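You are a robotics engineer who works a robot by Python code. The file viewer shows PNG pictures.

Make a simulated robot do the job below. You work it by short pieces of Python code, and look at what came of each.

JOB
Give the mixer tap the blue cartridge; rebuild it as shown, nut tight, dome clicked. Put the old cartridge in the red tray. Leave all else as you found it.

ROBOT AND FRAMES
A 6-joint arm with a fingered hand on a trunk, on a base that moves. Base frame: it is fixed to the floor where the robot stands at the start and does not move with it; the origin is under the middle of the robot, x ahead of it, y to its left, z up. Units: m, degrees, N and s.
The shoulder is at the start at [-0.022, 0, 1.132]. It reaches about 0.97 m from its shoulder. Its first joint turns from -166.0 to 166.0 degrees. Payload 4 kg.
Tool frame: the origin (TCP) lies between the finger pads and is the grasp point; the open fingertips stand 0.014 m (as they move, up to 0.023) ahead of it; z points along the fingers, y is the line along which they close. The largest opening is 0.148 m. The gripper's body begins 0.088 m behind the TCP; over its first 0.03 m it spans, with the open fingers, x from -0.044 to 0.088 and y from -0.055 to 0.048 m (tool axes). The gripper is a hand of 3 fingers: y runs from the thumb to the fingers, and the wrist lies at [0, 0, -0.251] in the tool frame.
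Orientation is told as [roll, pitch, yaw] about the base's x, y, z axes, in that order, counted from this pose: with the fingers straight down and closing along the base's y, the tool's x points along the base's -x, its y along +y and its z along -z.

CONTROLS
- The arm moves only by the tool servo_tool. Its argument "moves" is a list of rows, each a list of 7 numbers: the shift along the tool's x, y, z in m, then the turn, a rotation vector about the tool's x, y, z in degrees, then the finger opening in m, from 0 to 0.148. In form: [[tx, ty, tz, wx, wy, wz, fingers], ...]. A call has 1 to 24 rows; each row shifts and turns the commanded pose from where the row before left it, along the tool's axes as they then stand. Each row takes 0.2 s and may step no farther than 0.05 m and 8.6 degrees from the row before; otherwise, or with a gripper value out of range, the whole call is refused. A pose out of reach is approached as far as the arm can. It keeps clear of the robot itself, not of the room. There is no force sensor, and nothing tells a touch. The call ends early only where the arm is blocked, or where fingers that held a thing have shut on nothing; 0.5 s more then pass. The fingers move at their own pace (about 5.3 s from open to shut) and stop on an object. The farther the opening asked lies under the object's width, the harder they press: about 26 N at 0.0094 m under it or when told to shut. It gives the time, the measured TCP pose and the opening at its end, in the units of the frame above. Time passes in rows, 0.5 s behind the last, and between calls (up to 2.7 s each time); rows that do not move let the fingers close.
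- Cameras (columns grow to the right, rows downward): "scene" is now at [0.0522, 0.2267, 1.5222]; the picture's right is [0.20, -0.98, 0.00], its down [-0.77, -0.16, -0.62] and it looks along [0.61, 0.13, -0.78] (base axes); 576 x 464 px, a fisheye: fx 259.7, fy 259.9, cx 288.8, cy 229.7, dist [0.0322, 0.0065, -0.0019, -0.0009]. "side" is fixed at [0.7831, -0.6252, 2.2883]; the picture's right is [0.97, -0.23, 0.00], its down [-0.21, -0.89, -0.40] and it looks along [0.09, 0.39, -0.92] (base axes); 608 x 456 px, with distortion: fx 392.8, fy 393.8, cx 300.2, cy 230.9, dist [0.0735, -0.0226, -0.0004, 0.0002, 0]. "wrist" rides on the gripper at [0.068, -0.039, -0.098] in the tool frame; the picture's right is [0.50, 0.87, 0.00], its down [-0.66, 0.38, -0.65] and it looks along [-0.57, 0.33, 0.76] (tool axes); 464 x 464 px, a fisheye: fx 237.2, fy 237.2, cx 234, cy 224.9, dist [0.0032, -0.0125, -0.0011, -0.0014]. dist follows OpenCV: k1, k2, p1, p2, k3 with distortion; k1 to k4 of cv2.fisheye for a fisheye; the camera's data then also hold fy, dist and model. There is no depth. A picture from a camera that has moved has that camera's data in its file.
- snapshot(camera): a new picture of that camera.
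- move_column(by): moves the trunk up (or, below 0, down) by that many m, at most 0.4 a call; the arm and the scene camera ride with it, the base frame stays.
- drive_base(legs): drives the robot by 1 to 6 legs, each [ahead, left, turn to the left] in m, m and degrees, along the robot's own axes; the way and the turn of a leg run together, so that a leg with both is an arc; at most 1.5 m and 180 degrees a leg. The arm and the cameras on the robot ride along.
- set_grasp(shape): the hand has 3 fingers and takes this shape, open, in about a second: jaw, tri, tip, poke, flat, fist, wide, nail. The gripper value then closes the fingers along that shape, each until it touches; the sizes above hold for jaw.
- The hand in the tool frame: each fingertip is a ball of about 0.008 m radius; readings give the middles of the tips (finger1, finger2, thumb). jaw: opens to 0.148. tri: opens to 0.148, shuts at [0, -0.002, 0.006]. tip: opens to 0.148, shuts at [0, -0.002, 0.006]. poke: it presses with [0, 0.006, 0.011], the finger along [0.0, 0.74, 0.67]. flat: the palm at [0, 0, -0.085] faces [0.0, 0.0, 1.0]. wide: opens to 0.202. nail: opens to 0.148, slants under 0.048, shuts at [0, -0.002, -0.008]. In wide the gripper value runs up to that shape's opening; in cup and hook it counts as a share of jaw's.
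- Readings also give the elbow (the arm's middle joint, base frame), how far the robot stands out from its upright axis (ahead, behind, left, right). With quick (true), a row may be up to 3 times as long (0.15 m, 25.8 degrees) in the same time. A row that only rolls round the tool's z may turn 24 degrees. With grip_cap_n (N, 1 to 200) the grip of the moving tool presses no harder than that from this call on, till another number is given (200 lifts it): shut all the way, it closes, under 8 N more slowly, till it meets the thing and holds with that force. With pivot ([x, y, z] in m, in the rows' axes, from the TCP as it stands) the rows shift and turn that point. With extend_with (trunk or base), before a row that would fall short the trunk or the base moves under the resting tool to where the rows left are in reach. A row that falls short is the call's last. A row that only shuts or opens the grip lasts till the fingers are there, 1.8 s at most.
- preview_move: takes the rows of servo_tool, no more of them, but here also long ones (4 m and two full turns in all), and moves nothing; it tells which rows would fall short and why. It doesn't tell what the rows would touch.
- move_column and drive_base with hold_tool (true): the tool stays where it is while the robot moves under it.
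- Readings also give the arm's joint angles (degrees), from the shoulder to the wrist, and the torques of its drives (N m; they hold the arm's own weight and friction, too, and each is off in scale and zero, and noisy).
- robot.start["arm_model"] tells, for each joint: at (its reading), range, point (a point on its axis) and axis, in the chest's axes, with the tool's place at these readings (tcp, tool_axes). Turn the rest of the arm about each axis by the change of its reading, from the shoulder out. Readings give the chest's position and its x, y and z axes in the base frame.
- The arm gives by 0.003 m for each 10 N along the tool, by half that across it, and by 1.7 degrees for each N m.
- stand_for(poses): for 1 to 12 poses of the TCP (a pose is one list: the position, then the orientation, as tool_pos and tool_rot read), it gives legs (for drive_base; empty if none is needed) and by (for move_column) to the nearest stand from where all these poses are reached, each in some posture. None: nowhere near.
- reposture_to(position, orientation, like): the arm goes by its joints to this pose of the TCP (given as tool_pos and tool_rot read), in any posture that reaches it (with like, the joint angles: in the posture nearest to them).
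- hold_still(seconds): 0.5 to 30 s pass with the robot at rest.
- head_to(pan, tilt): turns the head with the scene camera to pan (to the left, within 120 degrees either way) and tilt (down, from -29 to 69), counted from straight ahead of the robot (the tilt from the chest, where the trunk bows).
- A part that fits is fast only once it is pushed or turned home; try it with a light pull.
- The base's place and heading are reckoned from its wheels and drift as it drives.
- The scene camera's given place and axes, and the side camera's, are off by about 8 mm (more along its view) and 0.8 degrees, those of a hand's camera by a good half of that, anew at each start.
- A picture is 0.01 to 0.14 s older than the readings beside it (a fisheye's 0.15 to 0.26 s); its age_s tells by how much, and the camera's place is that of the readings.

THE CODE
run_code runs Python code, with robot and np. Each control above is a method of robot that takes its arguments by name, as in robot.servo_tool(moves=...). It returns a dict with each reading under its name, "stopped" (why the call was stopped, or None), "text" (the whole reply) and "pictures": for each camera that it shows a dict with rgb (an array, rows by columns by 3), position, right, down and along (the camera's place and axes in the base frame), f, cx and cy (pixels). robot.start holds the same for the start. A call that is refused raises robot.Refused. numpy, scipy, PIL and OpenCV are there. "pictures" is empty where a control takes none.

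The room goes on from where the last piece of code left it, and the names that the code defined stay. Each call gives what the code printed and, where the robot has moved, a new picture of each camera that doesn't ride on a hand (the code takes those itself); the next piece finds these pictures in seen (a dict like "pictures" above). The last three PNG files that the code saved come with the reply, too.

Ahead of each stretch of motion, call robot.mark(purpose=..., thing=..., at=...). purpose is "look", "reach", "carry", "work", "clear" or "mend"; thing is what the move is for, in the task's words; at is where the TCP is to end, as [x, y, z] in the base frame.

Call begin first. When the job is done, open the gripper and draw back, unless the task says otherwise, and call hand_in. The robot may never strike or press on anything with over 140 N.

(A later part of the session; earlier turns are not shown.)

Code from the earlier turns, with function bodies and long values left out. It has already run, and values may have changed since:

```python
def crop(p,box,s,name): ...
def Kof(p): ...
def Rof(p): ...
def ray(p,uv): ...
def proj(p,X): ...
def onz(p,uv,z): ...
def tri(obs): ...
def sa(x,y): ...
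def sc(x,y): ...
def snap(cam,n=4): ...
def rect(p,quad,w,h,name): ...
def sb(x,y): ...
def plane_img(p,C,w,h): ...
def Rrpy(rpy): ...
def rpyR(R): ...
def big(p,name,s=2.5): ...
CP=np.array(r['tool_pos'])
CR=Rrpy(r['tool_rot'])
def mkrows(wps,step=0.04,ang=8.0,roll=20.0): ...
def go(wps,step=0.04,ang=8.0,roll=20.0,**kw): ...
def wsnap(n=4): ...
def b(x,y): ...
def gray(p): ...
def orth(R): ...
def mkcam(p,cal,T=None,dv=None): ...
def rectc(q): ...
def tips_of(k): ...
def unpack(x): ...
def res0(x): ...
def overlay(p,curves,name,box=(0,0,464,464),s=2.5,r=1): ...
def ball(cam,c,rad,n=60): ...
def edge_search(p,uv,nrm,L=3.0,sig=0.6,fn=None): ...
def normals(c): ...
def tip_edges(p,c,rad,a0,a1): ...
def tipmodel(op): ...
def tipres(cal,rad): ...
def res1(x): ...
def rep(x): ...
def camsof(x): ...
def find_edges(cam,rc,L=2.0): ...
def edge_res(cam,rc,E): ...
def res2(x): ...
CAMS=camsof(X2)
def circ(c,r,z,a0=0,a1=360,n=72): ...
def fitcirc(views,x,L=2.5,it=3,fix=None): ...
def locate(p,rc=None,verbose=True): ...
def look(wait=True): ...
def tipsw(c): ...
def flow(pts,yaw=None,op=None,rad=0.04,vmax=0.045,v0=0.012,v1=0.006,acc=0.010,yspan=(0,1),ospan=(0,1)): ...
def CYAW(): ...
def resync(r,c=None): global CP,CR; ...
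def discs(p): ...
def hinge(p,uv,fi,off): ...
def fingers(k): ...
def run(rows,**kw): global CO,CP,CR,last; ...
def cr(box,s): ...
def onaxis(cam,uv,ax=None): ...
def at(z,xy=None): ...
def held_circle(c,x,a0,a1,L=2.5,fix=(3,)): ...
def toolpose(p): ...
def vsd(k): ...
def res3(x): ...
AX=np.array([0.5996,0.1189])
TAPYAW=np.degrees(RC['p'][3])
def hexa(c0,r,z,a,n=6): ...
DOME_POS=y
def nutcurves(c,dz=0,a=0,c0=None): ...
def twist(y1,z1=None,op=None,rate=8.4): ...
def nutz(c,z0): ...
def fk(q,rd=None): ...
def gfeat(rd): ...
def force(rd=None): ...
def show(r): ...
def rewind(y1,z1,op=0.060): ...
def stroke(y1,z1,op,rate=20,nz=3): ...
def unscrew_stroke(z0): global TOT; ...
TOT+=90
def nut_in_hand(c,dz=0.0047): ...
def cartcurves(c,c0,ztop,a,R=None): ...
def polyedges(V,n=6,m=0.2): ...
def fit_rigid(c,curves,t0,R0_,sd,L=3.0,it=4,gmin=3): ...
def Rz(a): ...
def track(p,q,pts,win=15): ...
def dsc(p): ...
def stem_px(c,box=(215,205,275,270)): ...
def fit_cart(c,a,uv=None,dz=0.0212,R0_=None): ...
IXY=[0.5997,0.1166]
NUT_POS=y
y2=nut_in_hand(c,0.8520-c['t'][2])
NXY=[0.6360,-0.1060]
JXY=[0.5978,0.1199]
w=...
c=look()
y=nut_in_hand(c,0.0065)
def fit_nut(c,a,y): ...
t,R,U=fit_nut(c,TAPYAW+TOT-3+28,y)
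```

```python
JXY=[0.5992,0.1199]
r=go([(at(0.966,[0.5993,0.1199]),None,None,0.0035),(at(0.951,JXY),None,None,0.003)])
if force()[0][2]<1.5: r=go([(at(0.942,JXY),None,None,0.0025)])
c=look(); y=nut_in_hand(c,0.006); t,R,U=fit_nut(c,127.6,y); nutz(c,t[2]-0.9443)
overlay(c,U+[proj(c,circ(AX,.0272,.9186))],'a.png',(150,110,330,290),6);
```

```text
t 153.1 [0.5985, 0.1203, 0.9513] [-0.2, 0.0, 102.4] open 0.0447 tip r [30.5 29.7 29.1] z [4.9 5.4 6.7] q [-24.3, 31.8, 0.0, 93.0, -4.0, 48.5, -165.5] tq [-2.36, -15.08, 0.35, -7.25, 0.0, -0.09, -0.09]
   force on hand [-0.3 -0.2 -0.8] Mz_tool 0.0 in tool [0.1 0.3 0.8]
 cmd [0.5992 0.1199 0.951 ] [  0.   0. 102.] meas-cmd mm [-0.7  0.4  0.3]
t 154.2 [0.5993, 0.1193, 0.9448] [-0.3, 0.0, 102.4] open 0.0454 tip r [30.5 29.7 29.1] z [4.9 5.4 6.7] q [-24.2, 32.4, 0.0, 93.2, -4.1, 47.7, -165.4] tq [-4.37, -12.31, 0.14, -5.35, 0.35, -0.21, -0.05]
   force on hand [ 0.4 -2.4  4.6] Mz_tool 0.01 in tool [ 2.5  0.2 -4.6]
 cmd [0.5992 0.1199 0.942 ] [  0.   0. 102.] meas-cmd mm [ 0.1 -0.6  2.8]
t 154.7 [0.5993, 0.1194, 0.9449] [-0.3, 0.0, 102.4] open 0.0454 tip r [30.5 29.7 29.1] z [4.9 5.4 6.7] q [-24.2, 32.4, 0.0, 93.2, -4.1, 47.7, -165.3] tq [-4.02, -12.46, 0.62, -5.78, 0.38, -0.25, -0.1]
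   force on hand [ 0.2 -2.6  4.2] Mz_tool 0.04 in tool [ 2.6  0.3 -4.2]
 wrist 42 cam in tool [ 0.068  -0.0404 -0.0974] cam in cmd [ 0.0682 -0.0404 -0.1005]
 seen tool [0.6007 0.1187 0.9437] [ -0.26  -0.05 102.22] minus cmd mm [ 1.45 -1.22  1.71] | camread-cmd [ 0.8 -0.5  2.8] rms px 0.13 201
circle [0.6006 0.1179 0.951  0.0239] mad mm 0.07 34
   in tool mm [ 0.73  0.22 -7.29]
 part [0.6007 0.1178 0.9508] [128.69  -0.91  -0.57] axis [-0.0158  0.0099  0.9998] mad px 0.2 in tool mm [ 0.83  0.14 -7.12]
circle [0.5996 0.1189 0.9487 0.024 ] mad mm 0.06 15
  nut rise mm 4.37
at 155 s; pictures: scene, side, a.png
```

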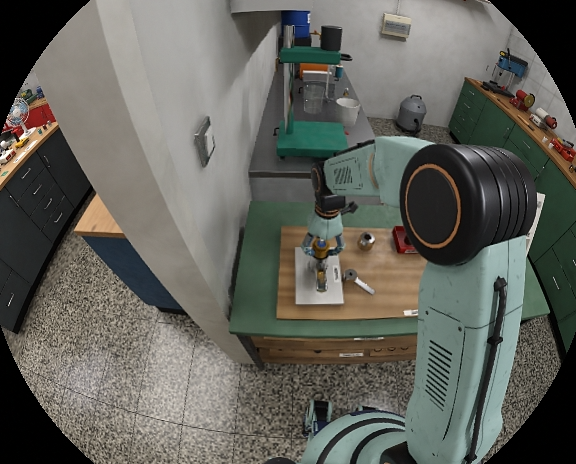

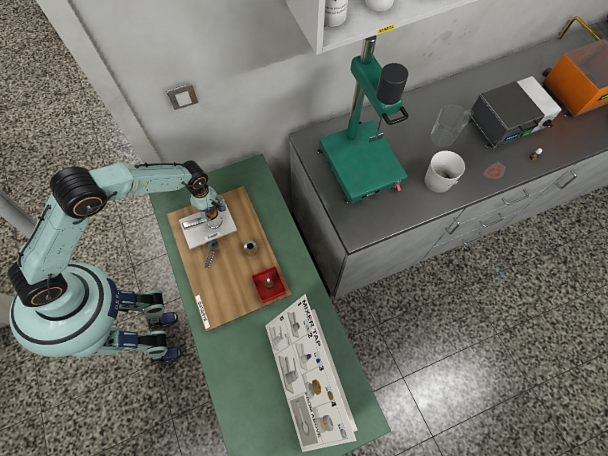

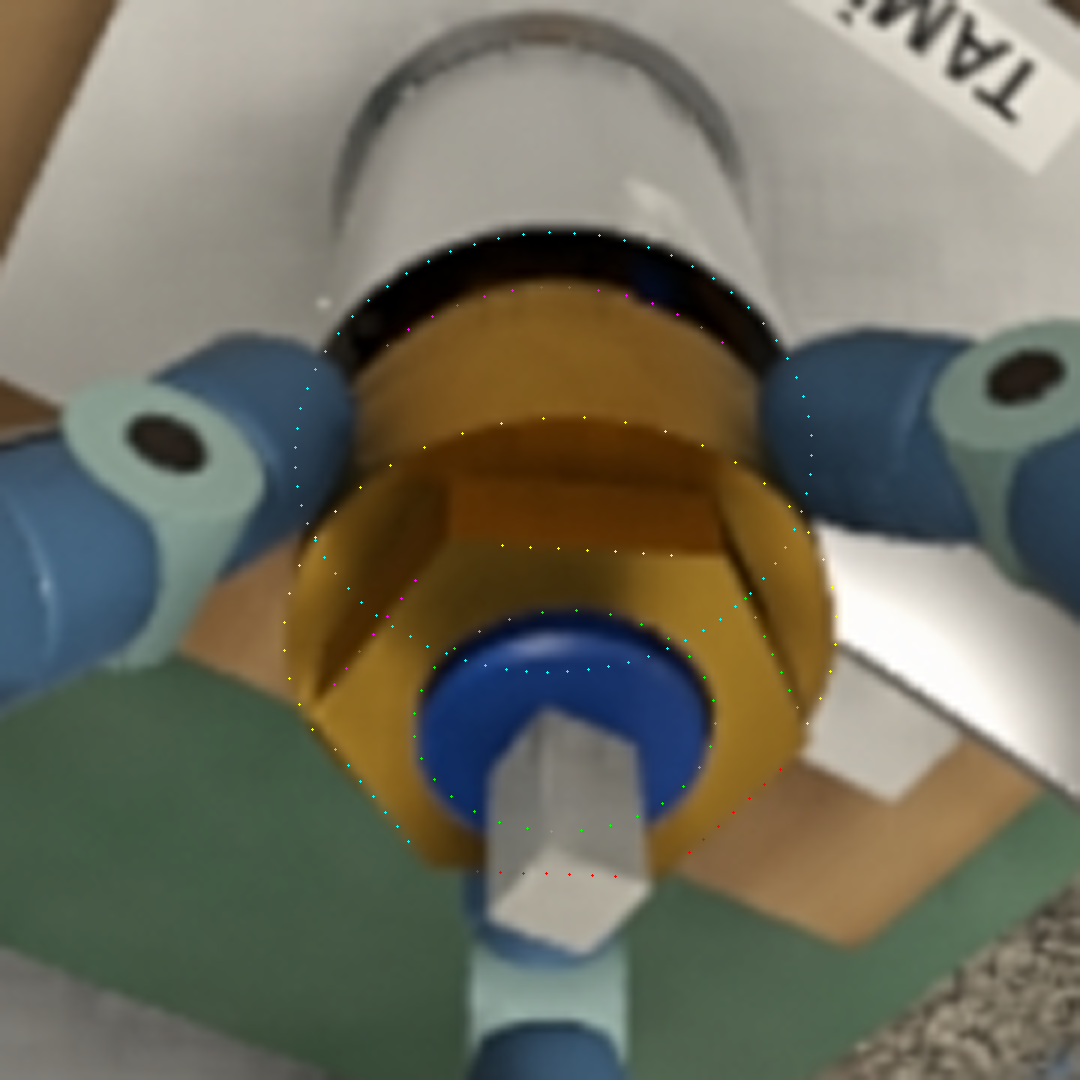

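```python
robot.mark(purpose='work',thing='nut',at=at(0.938,JXY))
d=CR.T@(np.array(at(CP[2],[0.5990,0.1193]))-CP)
rows=stroke(-228.7,0.9412,0.041); rows[0][0]=float(d[0]); rows[0][1]=float(d[1])
r=run(rows); DOWN=330.7
c=look(); dz=nutz(c,0.003)
overlay(c,nutcurves(c,dz,128.3-TAPYAW-DOWN),'a.png',(150,120,330,290),6);
```

```text
t 158.6 [0.5983, 0.1192, 0.9435] [-0.1, 0.0, 131.6] open 0.0454 tip r [29.2 29.7 29.1] z [5.5 5.4 6.7] q [-24.1, 32.5, 0.0, 93.3, -3.8, 47.6, 164.9] tq [-3.19, -12.76, -0.13, -4.51, 0.14, 0.39, -0.12]
   force on hand [ 2.  -0.3  3.3] Mz_tool 0.05 in tool [ 1.6 -1.3 -3.3]
 cmd [0.5992 0.1187 0.9412] [  0.    0.  131.3] meas-cmd mm [-0.9  0.5  2.3]
t 159.1 [0.5983, 0.1192, 0.9434] [-0.1, 0.0, 131.6] open 0.0454 tip r [29.2 29.7 29.1] z [5.5 5.4 6.7] q [-24.1, 32.5, 0.0, 93.3, -3.8, 47.6, 165.0] tq [-2.6, -12.66, 0.4, -4.7, 0.16, 0.45, -0.1]
   force on hand [ 2.1 -0.   3.2] Mz_tool 0.01 in tool [ 1.4 -1.6 -3.2]
 wrist 43 cam in tool [ 0.0702 -0.0407 -0.0974] cam in cmd [ 0.069  -0.0405 -0.0997]
 seen tool [0.6007 0.1185 0.9425] [ -0.2   -0.09 131.48] minus cmd mm [ 1.49 -0.2   1.33] | camread-cmd [0.5 0.2 2.1] rms px 0.16 204
circle [0.5996 0.1189 0.9476 0.024 ] mad mm 0.21 15
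  nut rise mm 3.34
at 159 s; pictures: scene, side, a.png
```

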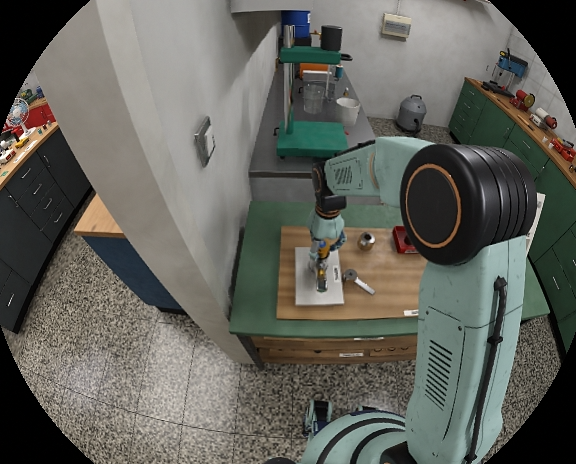

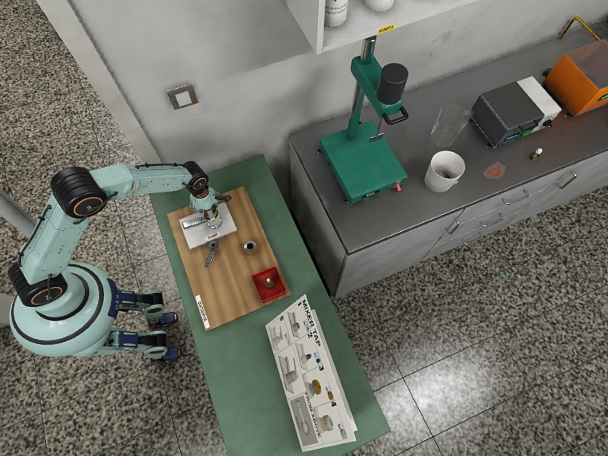

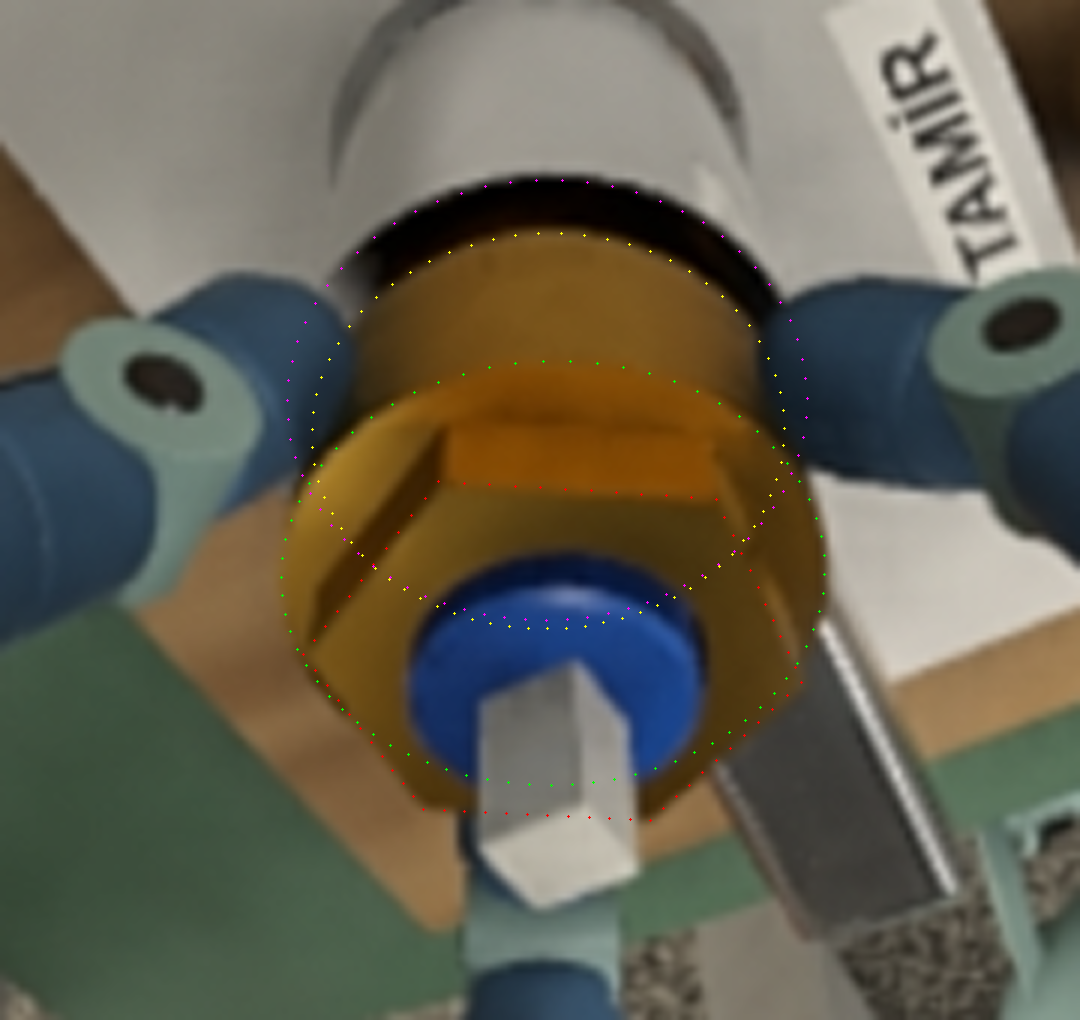

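```python
def shift_row(rows,i,xy):
    rows=[list(x) for x in rows]; d=CR.T@(np.array(at(CP[2],xy))-CP); rows[i][0]+=float(d[0]); rows[i][1]+=float(d[1]); return rows
z=0.9428
for i in range(3):
    r=run(shift_row(rewind(102.3,z),1,[0.5990,0.1192])+[[0,0,0,0,0,0,0.041]],grip_cap_n=10)
    if r['stopped']: break
    z-=0.0014
    r=run(stroke(-228.7,z-0.0006,0.041)); DOWN+=331
    if r['stopped'] or abs(force()[0][3])>0.2: break
print(DOWN)
c=look(); dz=nutz(c,-0.0005)
overlay(c,nutcurves(c,dz,128.3-TAPYAW-DOWN),'a.png',(150,120,330,290),6);
```

```text
t 164.5 [0.5989, 0.1191, 0.9415] [0.2, 0.2, 102.6] open 0.0466 tip r [29.9 29.7 29. ] z [5.  5.4 4.7] q [-24.2, 32.7, 0.0, 93.0, -4.1, 48.0, -165.6] tq [-2.31, -15.09, 0.53, -7.45, 0.02, -0.15, -0.09]
   force on hand [-0.5 -0.3 -0.7] Mz_tool -0.0 in tool [0.2 0.5 0.7]
 cmd [0.599  0.1192 0.9428] [  0.    0.  102.3] meas-cmd mm [-0.1 -0.1 -1.3]
t 168.5 [0.5999, 0.1189, 0.9409] [-0.1, -0.3, 131.4] open 0.0466 tip r [28.5 29.7 29. ] z [4.7 5.4 4.7] q [-24.0, 32.7, 0.0, 93.3, -3.7, 47.4, 165.1] tq [-2.07, -15.32, 0.63, -7.91, -0.05, -0.21, -0.1]
   force on hand [-0.9 -0.2 -1.2] Mz_tool 0.01 in tool [-0.5  0.8  1.2]
 cmd [0.599  0.1192 0.9408] [  0.    0.  131.3] meas-cmd mm [ 0.9 -0.3  0.1]
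t 173.8 [0.5995, 0.1191, 0.9412] [0.2, -0.2, 102.4] open 0.0464 tip r [30.3 28.9 30.1] z [5.5 4.7 5. ] q [-24.1, 32.7, 0.0, 93.2, -3.7, 47.7, -165.9] tq [-2.1, -14.91, 0.04, -6.99, -0.02, 0.05, -0.08]
   force on hand [ 0.2  0.2 -0.6] Mz_tool -0.01 in tool [-0.2 -0.2  0.6]
 cmd [0.599  0.1192 0.9414] [  0.    0.  102.3] meas-cmd mm [ 0.5 -0.1 -0.2]
t 177.8 [0.5995, 0.1196, 0.939] [-0.1, 0.3, 131.3] open 0.0457 tip r [30.3 28.9 28.9] z [5.5 4.7 5.9] q [-24.2, 32.7, 0.0, 93.6, -4.2, 47.0, 165.7] tq [-2.16, -15.24, 0.16, -7.11, -0.1, -0.11, -0.08]
   force on hand [-0.6  0.2 -0.9] Mz_tool -0.0 in tool [-0.6  0.3  0.9]
 cmd [0.599  0.1192 0.9394] [  0.    0.  131.3] meas-cmd mm [ 0.5  0.4 -0.4]
t 183.1 [0.5997, 0.1196, 0.9391] [0.2, -0.1, 102.3] open 0.0465 tip r [30.3 28.9 29.4] z [5.5 4.7 4.6] q [-24.1, 32.9, 0.0, 93.2, -3.9, 47.6, -165.7] tq [-2.13, -14.82, 0.34, -7.26, 0.06, 0.01, -0.06]
   force on hand [ 0.1 -0.1 -0.6] Mz_tool -0.04 in tool [ 0.1 -0.1  0.6]
 cmd [0.599  0.1192 0.94  ] [  0.    0.  102.3] meas-cmd mm [ 0.7  0.4 -0.9]
t 187.1 [0.5992, 0.1197, 0.9382] [-0.1, -0.2, 131.3] open 0.0464 tip r [28.6 28.9 29.4] z [5.6 4.7 4.6] q [-24.0, 33.0, 0.0, 93.4, -3.7, 47.1, 165.1] tq [-1.38, -15.13, 0.23, -7.11, -0.01, -0.01, -0.11]
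   force on hand [-0.2  0.3 -0.8] Mz_tool -0.02 in tool [-0.3 -0.1  0.8]
 cmd [0.599  0.1192 0.938 ] [  0.    0.  131.3] meas-cmd mm [0.2 0.5 0.2]
1323.7
t 187.6 [0.5991, 0.1197, 0.9382] [0.1, -0.3, 131.5] open 0.0464 tip r [28.6 28.9 29.4] z [5.6 4.7 4.6] q [-24.0, 33.0, 0.0, 93.4, -3.7, 47.2, 165.0] tq [-2.07, -14.91, 0.66, -7.08, 0.0, -0.01, -0.14]
   force on hand [ 0.  -0.1 -0.6] Mz_tool 0.04 in tool [0.1 0.  0.6]
 wrist 44 cam in tool [ 0.0691 -0.0394 -0.0976] cam in cmd [ 0.0692 -0.0403 -0.0974]
 seen tool [0.6004 0.1186 0.9374] [ -0.13  -0.23 131.34] minus cmd mm [ 1.41 -0.6  -0.64] | camread-cmd [0.9 0.2 0. ] rms px 0.14 197
circle [0.5996 0.1189 0.9435 0.024 ] mad mm 0.05 15
  nut rise mm -0.85
at 188 s; pictures: scene, side, a.png
```

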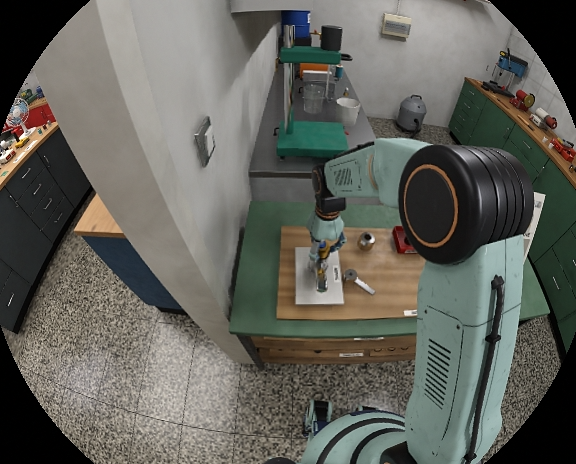

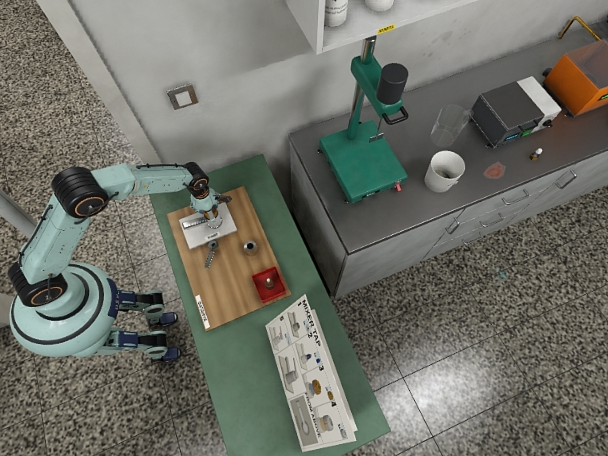

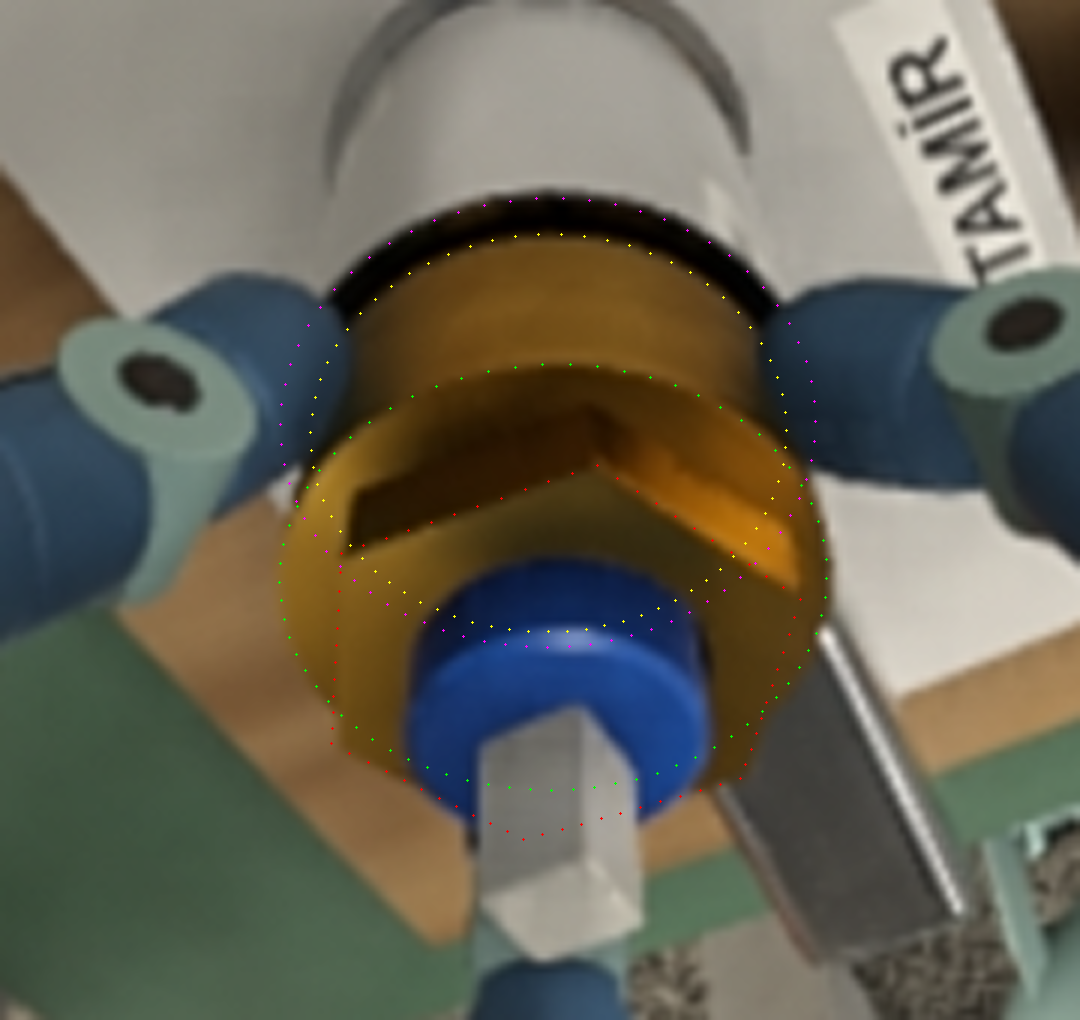

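```python
r=run(rewind(102.3,0.9392)+[[0,0,0,0,0,0,0.036]],grip_cap_n=200)
r=run(stroke(102.3-95,0.9380,0.036,rate=16)); DOWN+=95
while abs(force()[0][3])<0.25 and DOWN<1480 and not r['stopped']:
    r=run(twist(CYAW()-15,rate=5)); DOWN+=15
print(DOWN)
c=look(); dz=nutz(c,-0.001)
t,R,U=fit_nut(c,128.3-DOWN+3,np.r_[AX,0.9443+dz]); print('expected',(128.3-DOWN+180)%360-180)
overlay(c,nutcurves(c,dz,128.3-TAPYAW-DOWN),'a.png',(150,120,330,290),6);
```

```text
t 193.4 [0.5993, 0.1198, 0.9383] [0.1, 0.1, 102.0] open 0.0457 tip r [28.1 27.9 27.4] z [4.5 4.9 5.2] q [-24.2, 33.0, 0.0, 93.3, -4.1, 47.3, -165.2] tq [-2.79, -17.15, 0.67, -8.99, 0.03, 0.04, -0.17]
   force on hand [ 0.3 -0.4 -5.3] Mz_tool 0.08 in tool [ 0.5 -0.2  5.3]
 cmd [0.599  0.1192 0.9392] [  0.    0.  102.3] meas-cmd mm [ 0.3  0.6 -0.9]
t 195.2 [0.5994, 0.1195, 0.9378] [0.1, 0.1, 7.3] open 0.0459 tip r [28.1 27.9 27.4] z [4.5 4.9 5.2] q [-24.0, 33.0, 0.0, 93.3, -3.8, 47.2, -70.7] tq [-1.86, -16.37, 0.37, -7.94, 0.14, -0.12, -0.05]
   force on hand [-0.3 -0.5 -3. ] Mz_tool -0.07 in tool [ 0.3 -0.4  3. ]
 cmd [0.599  0.1192 0.938 ] [0.  0.  7.3] meas-cmd mm [ 0.4  0.3 -0.2]
t 196.1 [0.5995, 0.1195, 0.9378] [0.2, 0.1, -7.6] open 0.0459 tip r [28.1 27.9 27.4] z [4.5 4.9 5.2] q [-24.0, 33.1, 0.0, 93.2, -3.7, 47.3, -55.9] tq [-2.33, -16.09, 0.61, -8.97, 0.15, -0.1, -0.04]
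   force on hand [-0.3 -0.7 -3.3] Mz_tool -0.06 in tool [ 0.2 -0.7  3.3]
 cmd [0.599  0.1192 0.938 ] [ 0.   0.  -7.7] meas-cmd mm [ 0.5  0.3 -0.2]
t 197.0 [0.5993, 0.1194, 0.9377] [0.2, 0.3, -22.9] open 0.0459 tip r [28.1 27.9 27.4] z [4.5 4.9 5.2] q [-24.0, 33.1, 0.0, 93.3, -3.6, 47.2, -40.8] tq [-2.26, -16.48, 0.36, -8.19, 0.19, -0.3, -0.14]
   force on hand [-0.6 -1.3 -3. ] Mz_tool 0.02 in tool [ 0.1 -1.4  3. ]
 cmd [0.599  0.1192 0.938 ] [  0.    0.  -22.7] meas-cmd mm [ 0.3  0.2 -0.3]
t 197.9 [0.5993, 0.1181, 0.9383] [0.1, 0.2, -37.6] open 0.0459 tip r [28.1 27.9 27.4] z [4.5 4.9 5.2] q [-24.0, 33.0, 0.0, 93.4, -3.7, 47.1, -25.8] tq [-4.6, -15.57, 0.44, -8.58, 0.46, -0.32, 0.01]
   force on hand [-0.1 -3.1 -2.1] Mz_tool -0.06 in tool [-1.8 -2.5  2.1]
 cmd [0.599  0.1192 0.938 ] [  0.    0.  -37.7] meas-cmd mm [ 0.3 -1.1  0.3]
t 198.8 [0.5993, 0.118, 0.9383] [0.2, 0.2, -52.3] open 0.0461 tip r [29.2 28.8 27.4] z [4.7 4.8 5.2] q [-24.0, 32.9, 0.0, 93.5, -3.8, 47.0, -11.2] tq [-4.98, -16.08, 0.16, -7.82, 0.77, 0.13, 0.09]
   force on hand [ 2.2 -3.3 -3.5] Mz_tool -0.15 in tool [-4.  -0.3  3.5]
 cmd [0.599  0.1192 0.938 ] [  0.    0.  -52.7] meas-cmd mm [ 0.3 -1.2  0.3]
t 199.8 [0.5992, 0.1179, 0.9384] [-0.1, 0.2, -66.8] open 0.0461 tip r [28.6 29.  27.4] z [5.3 4.5 5.2] q [-24.0, 33.0, 0.0, 93.4, -3.7, 47.2, 3.3] tq [-4.28, -16.87, 0.4, -9.29, 0.77, -0.26, 0.29]
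   force on hand [ 0.3 -3.3 -4.6] Mz_tool -0.35 in tool [-3.2 -1.   4.6]
 cmd [0.599  0.1192 0.938 ] [  0.    0.  -67.7] meas-cmd mm [ 0.2 -1.3  0.4]
1493.7
t 200.3 [0.5992, 0.1181, 0.9384] [-0.1, 0.2, -66.8] open 0.046 tip r [28.6 29.  27.4] z [5.3 4.5 5.2] q [-24.0, 33.0, 0.0, 93.3, -3.7, 47.2, 3.2] tq [-3.69, -17.29, 0.39, -9.56, 0.74, -0.25, 0.25]
   force on hand [ 0.2 -3.  -5.3] Mz_tool -0.34 in tool [-2.9 -1.   5.3]
 wrist 45 cam in tool [ 0.0674 -0.0381 -0.0957] cam in cmd [ 0.0654 -0.0392 -0.0964]
 seen tool [0.5989 0.1191 0.937 ] [ -0.03   0.11 -66.88] minus cmd mm [-0.06 -0.15 -0.99] | camread-cmd [ 0.7 -1.  -0.6] rms px 0.21 234
circle [0.5996 0.1189 0.9431 0.024 ] mad mm 0.11 15
  nut rise mm -1.19
 part [0.5986 0.1197 0.9452] [84.27  0.03 -0.1 ] axis [0.0005 0.0017 1.    ] mad px 0.19 in tool mm [ 0.75 -0.1  -8.19]
expected 74.59999999999991
at 200 s; pictures: scene, side, a.png
```

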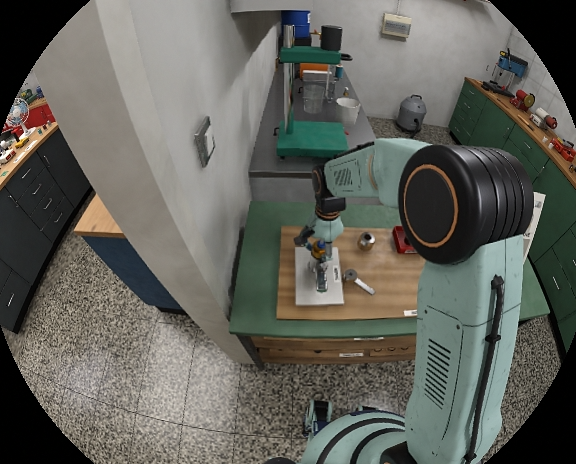

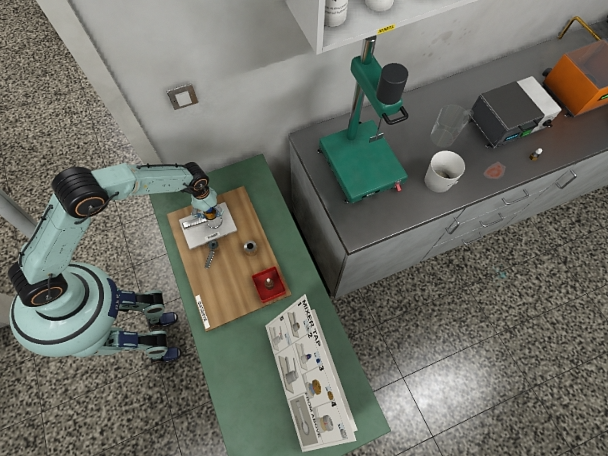

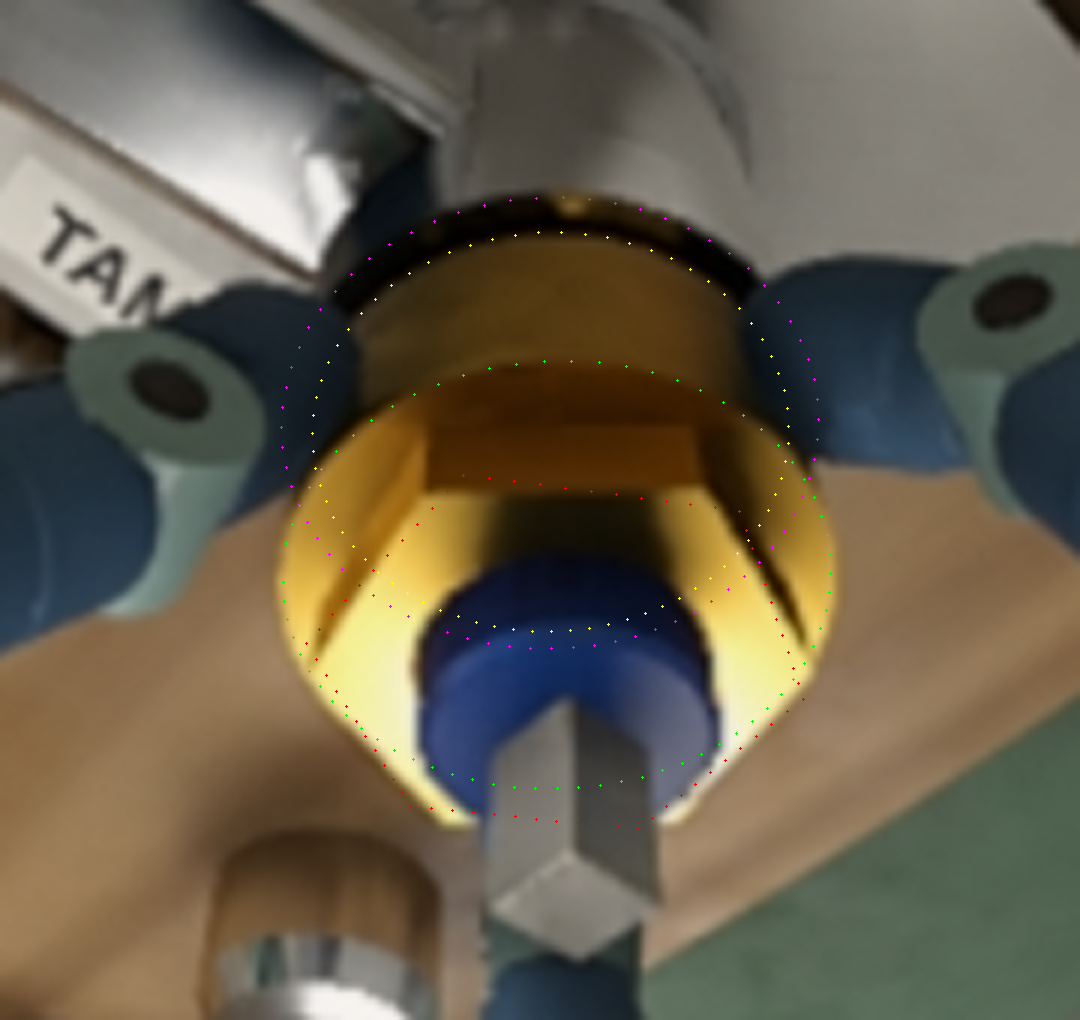

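```python
r=run(twist(CYAW()-15,z1=0.9370,rate=5)); DOWN+=15
c=look(); dz=nutz(c,-0.001)
t,R,U=fit_nut(c,78,np.r_[AX,0.9443+dz]); print('hand-following angle',(128.3-DOWN+180)%360-180)
overlay(c,U,'a.png',(130,100,350,290),5);
```

```text
t 201.6 [0.5984, 0.1184, 0.9373] [-0.3, 0.1, -81.3] open 0.046 tip r [28.8 28.3 27.4] z [5.3 4.9 5.2] q [-24.0, 33.0, 0.0, 93.4, -3.8, 47.3, 17.8] tq [-2.2, -16.33, 0.53, -8.9, 0.52, -0.24, 0.43]
   force on hand [-0.6 -1.2 -3.3] Mz_tool -0.53 in tool [-1.1 -0.7  3.3]
 cmd [0.599  0.1192 0.937 ] [  0.    0.  -82.7] meas-cmd mm [-0.6 -0.8  0.3]
t 202.1 [0.5984, 0.1185, 0.9373] [-0.3, 0.1, -81.2] open 0.0461 tip r [29.9 28.9 27.4] z [5.2 4.6 5.2] q [-24.0, 33.0, 0.0, 93.4, -3.8, 47.3, 17.8] tq [-1.35, -16.55, 0.43, -8.41, 0.62, -0.06, 0.49]
   force on hand [ 0.1 -0.8 -3.7] Mz_tool -0.62 in tool [-0.8 -0.   3.7]
 wrist 46 cam in tool [ 0.0684 -0.0382 -0.0974] cam in cmd [ 0.0666 -0.0402 -0.098 ]
 seen tool [0.5985 0.1193 0.937 ] [ -0.17  -0.01 -81.34] minus cmd mm [-0.46  0.07 -0.01] | camread-cmd [-0.2 -0.3  0.2] rms px 0.21 240
circle [0.5996 0.1189 0.943  0.024 ] mad mm 0.11 15
  nut rise mm -1.32
 part [0.5991 0.1201 0.9449] [74.5   0.14 -0.05] axis [0.0024 0.0009 1.    ] mad px 0.19 in tool mm [ 0.69  0.63 -7.91]
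hand-following angle 59.59999999999991
at 202 s; pictures: scene, side, a.png
```

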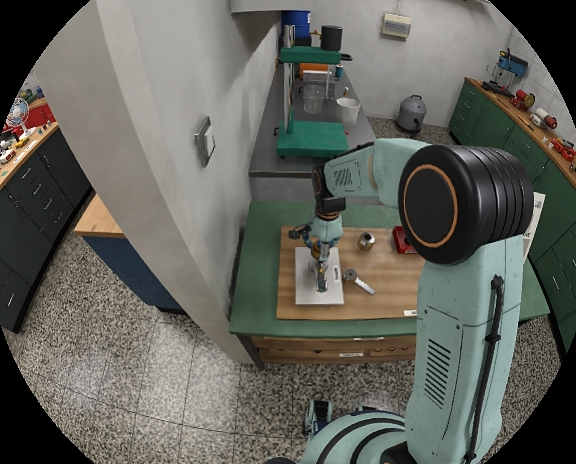

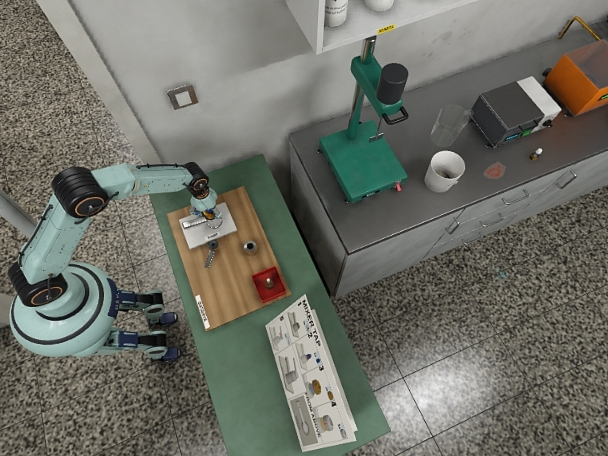

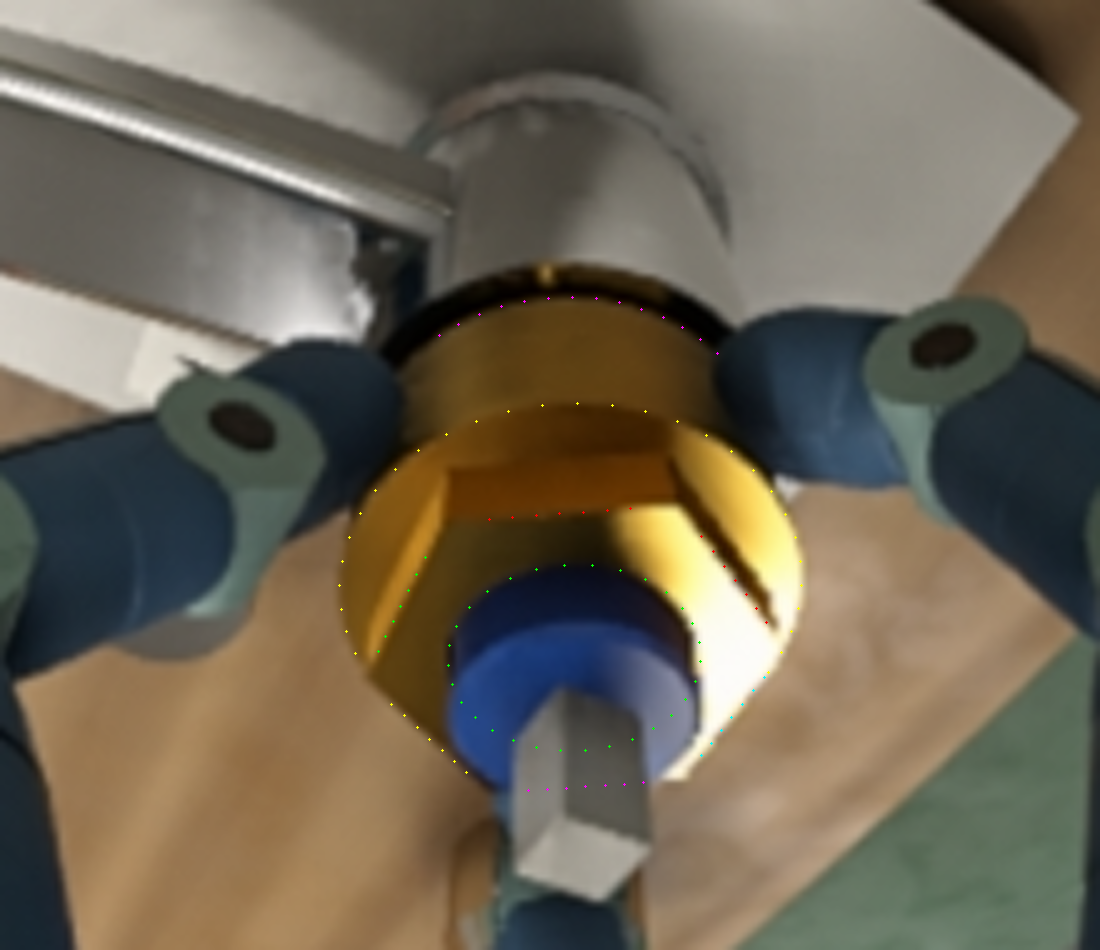

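```python
r=run(twist(CYAW()-15,rate=5)); DOWN+=15
c=look(); dz=nutz(c,-0.001)
t,R,U=fit_nut(c,69,np.r_[AX,0.9443+dz]); print('hand-following angle',(128.3-DOWN+180)%360-180)
overlay(c,U,'a.png',(130,100,350,290),5);
```

```text
t 203.2 [0.6015, 0.1153, 0.9384] [-0.5, 0.1, -97.2] open 0.0437 tip r [26.7 23.8 31.1] z [-0.9  3.6  4.6] q [-23.7, 33.1, 0.0, 93.0, -3.7, 47.6, 33.3] tq [-10.32, -14.38, 0.33, -5.43, 1.74, 0.11, -0.02]
   force on hand [ 5.2 -9.2  0.1] Mz_tool 0.04 in tool [-8.5  6.3 -0.1]
 cmd [0.599  0.1192 0.937 ] [  0.    0.  -97.7] meas-cmd mm [ 2.5 -3.9  1.4]
t 203.7 [0.6016, 0.1151, 0.9387] [-0.2, 0.1, -97.8] open 0.044 tip r [25.4 24.1 31.1] z [-0.7  2.7  4.6] q [-23.7, 33.0, 0.0, 93.2, -3.8, 47.4, 34.0] tq [-12.36, -14.31, 0.37, -6.23, 1.89, -0.31, -0.1]
   force on hand [  4.4 -11.5   0.4] Mz_tool 0.17 in tool [-10.8   6.   -0.4]
 wrist 47 cam in tool [ 0.0688 -0.0396 -0.0974] cam in cmd [ 0.065  -0.036  -0.0994]
 seen tool [0.6021 0.115  0.9381] [ -0.2    0.06 -97.62] minus cmd mm [ 3.08 -4.23  1.1 ] | camread-cmd [ 2.3 -3.6  1.6] rms px 0.19 243
circle [0.5996 0.1189 0.9429 0.024 ] mad mm 0.1 13
  nut rise mm -1.41
 part [0.5995 0.1202 0.9452] [71.53 -0.16 -0.06] axis [-0.0028  0.0011  1.    ] mad px 0.2 in tool mm [ 4.82 -3.32 -7.07]
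hand-following angle 44.59999999999991
at 204 s; pictures: scene, side, a.png
```

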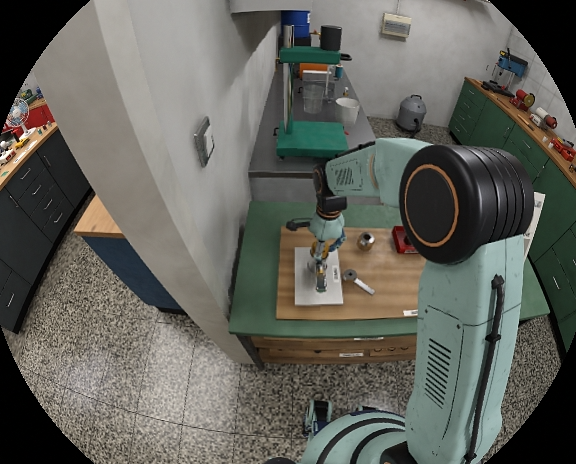

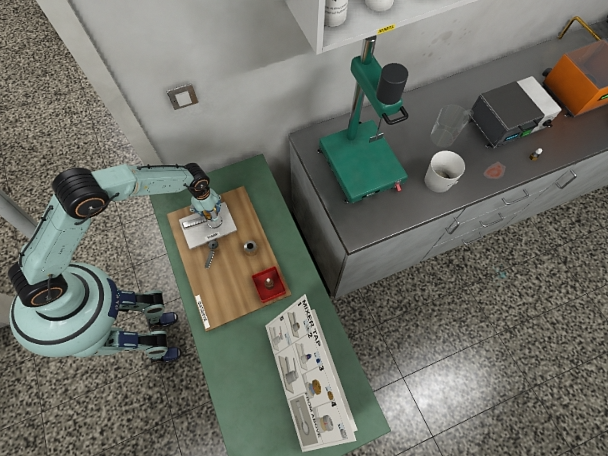

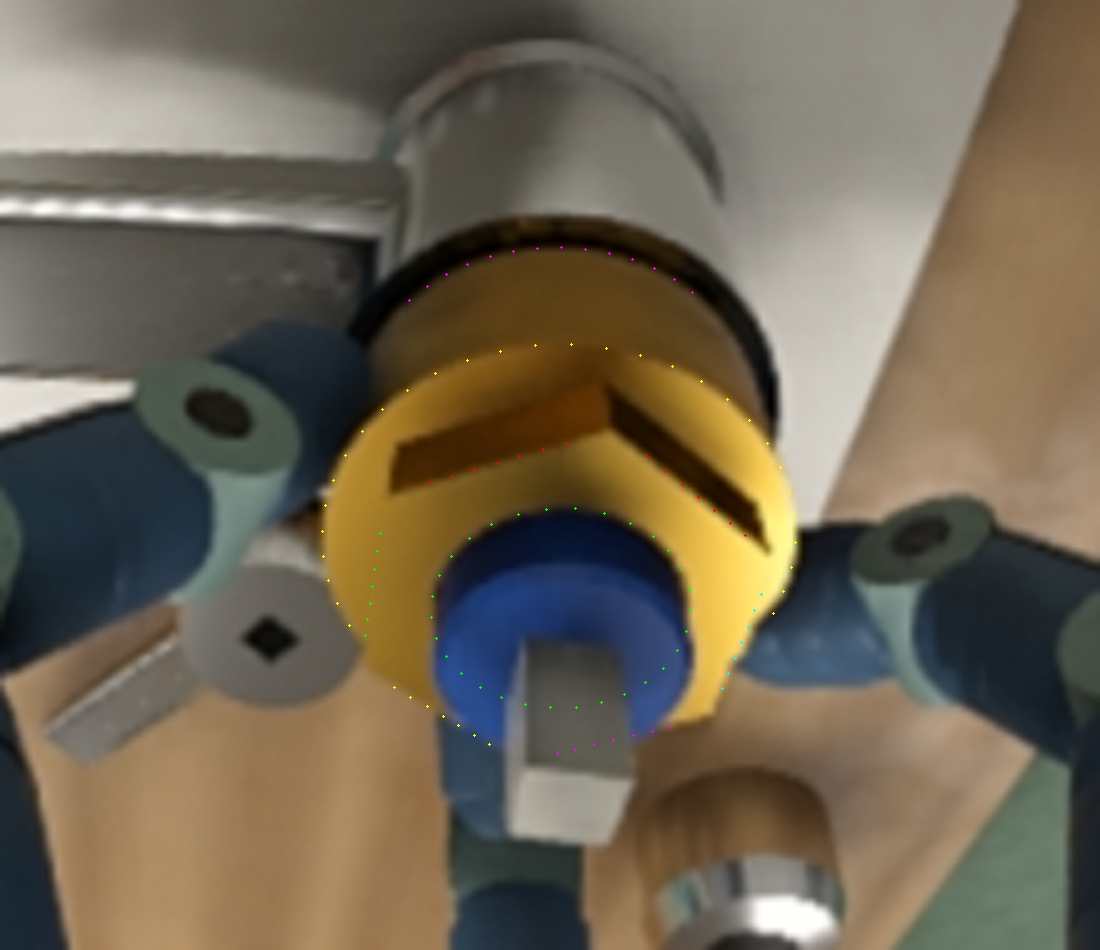

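```python
JXY=[0.5990,0.1192]
robot.mark(purpose='clear',thing='nut',at=at(0.985,JXY))
go([(None,None,0.068),(None,None,0.068),(at(0.945,JXY),None,0.068),(at(0.962,JXY),-92,0.068),(at(0.985,JXY),-85,0.068)])
DXY=[0.7208,-0.0292]
robot.mark(purpose='reach',thing='dome',at=at(0.853,DXY))
go(flow([at(1.022,[0.602,0.115]),at(0.99,DXY),at(0.895,DXY)],yaw=-18.7,rad=[0.022,0.07],v0=0.018,v1=0.008))
c=look(); dsc(c)
y=held_circle(c,DOME_POS,0,360)
overlay(c,[proj(c,circ(y[:2],y[3],y[2]))],'a.png');
```

```text
t 206.5 [0.5992, 0.1187, 0.9852] [-0.2, 0.0, -84.9] open 0.0689 tip r [42.1 42.3 41.4] z [6.8 5.9 5.9] q [-24.2, 29.0, 0.0, 91.6, -3.6, 53.0, 21.2] tq [-1.94, -14.4, 0.02, -7.67, 0.02, 0.0, -0.13]
   force on hand [ 0.  -0.  -0.2] Mz_tool 0.02 in tool [-0.   0.   0.2]
 cmd [0.599  0.1192 0.985 ] [  0.   0. -85.] meas-cmd mm [ 0.2 -0.5  0.2]
t 209.2 [0.7204, -0.0283, 0.8944] [0.4, 0.2, -18.6] open 0.0689 tip r [42.1 42.3 41.4] z [6.8 5.9 5.9] q [-6.5, 46.9, 0.0, 72.6, -0.6, 53.3, -64.4] tq [-1.01, -17.83, 0.55, -6.83, -0.01, -0.02, -0.09]
   force on hand [ 0.   0.2 -0.1] Mz_tool -0.02 in tool [0.  0.2 0.1]
 cmd [ 0.7208 -0.0292  0.895 ] [  0.    0.  -18.7] meas-cmd mm [-0.4  0.9 -0.6]
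t 209.7 [0.7204, -0.0283, 0.8946] [0.4, -0.1, -18.7] open 0.0689 tip r [42.1 42.3 41.4] z [6.8 5.9 5.9] q [-6.5, 46.9, 0.0, 72.6, -0.6, 53.3, -64.4] tq [-1.25, -17.61, 0.55, -7.88, 0.06, 0.04, -0.15]
   force on hand [ 0.1 -0.2 -0.5] Mz_tool 0.03 in tool [-0.2 -0.2  0.5]
 wrist 48 cam in tool [ 0.0679 -0.0388 -0.0975] cam in cmd [ 0.0687 -0.0388 -0.0967]
 seen tool [ 0.7209 -0.0293  0.8935] [  0.38  -0.08 -18.81] minus cmd mm [ 0.05 -0.14 -1.47] | camread-cmd [-0.5  1.  -0.6] rms px 0.13 106
  discs [[95.4, 202.4], [156.2, 175.3], [341.5, 167.1], [388.1, 204.2]]
circle [ 0.722  -0.0302  0.869   0.0235] mad mm 0.13 60
   in tool mm [-1.34 -0.6  24.5 ]
at 210 s; pictures: scene, side, a.png
```

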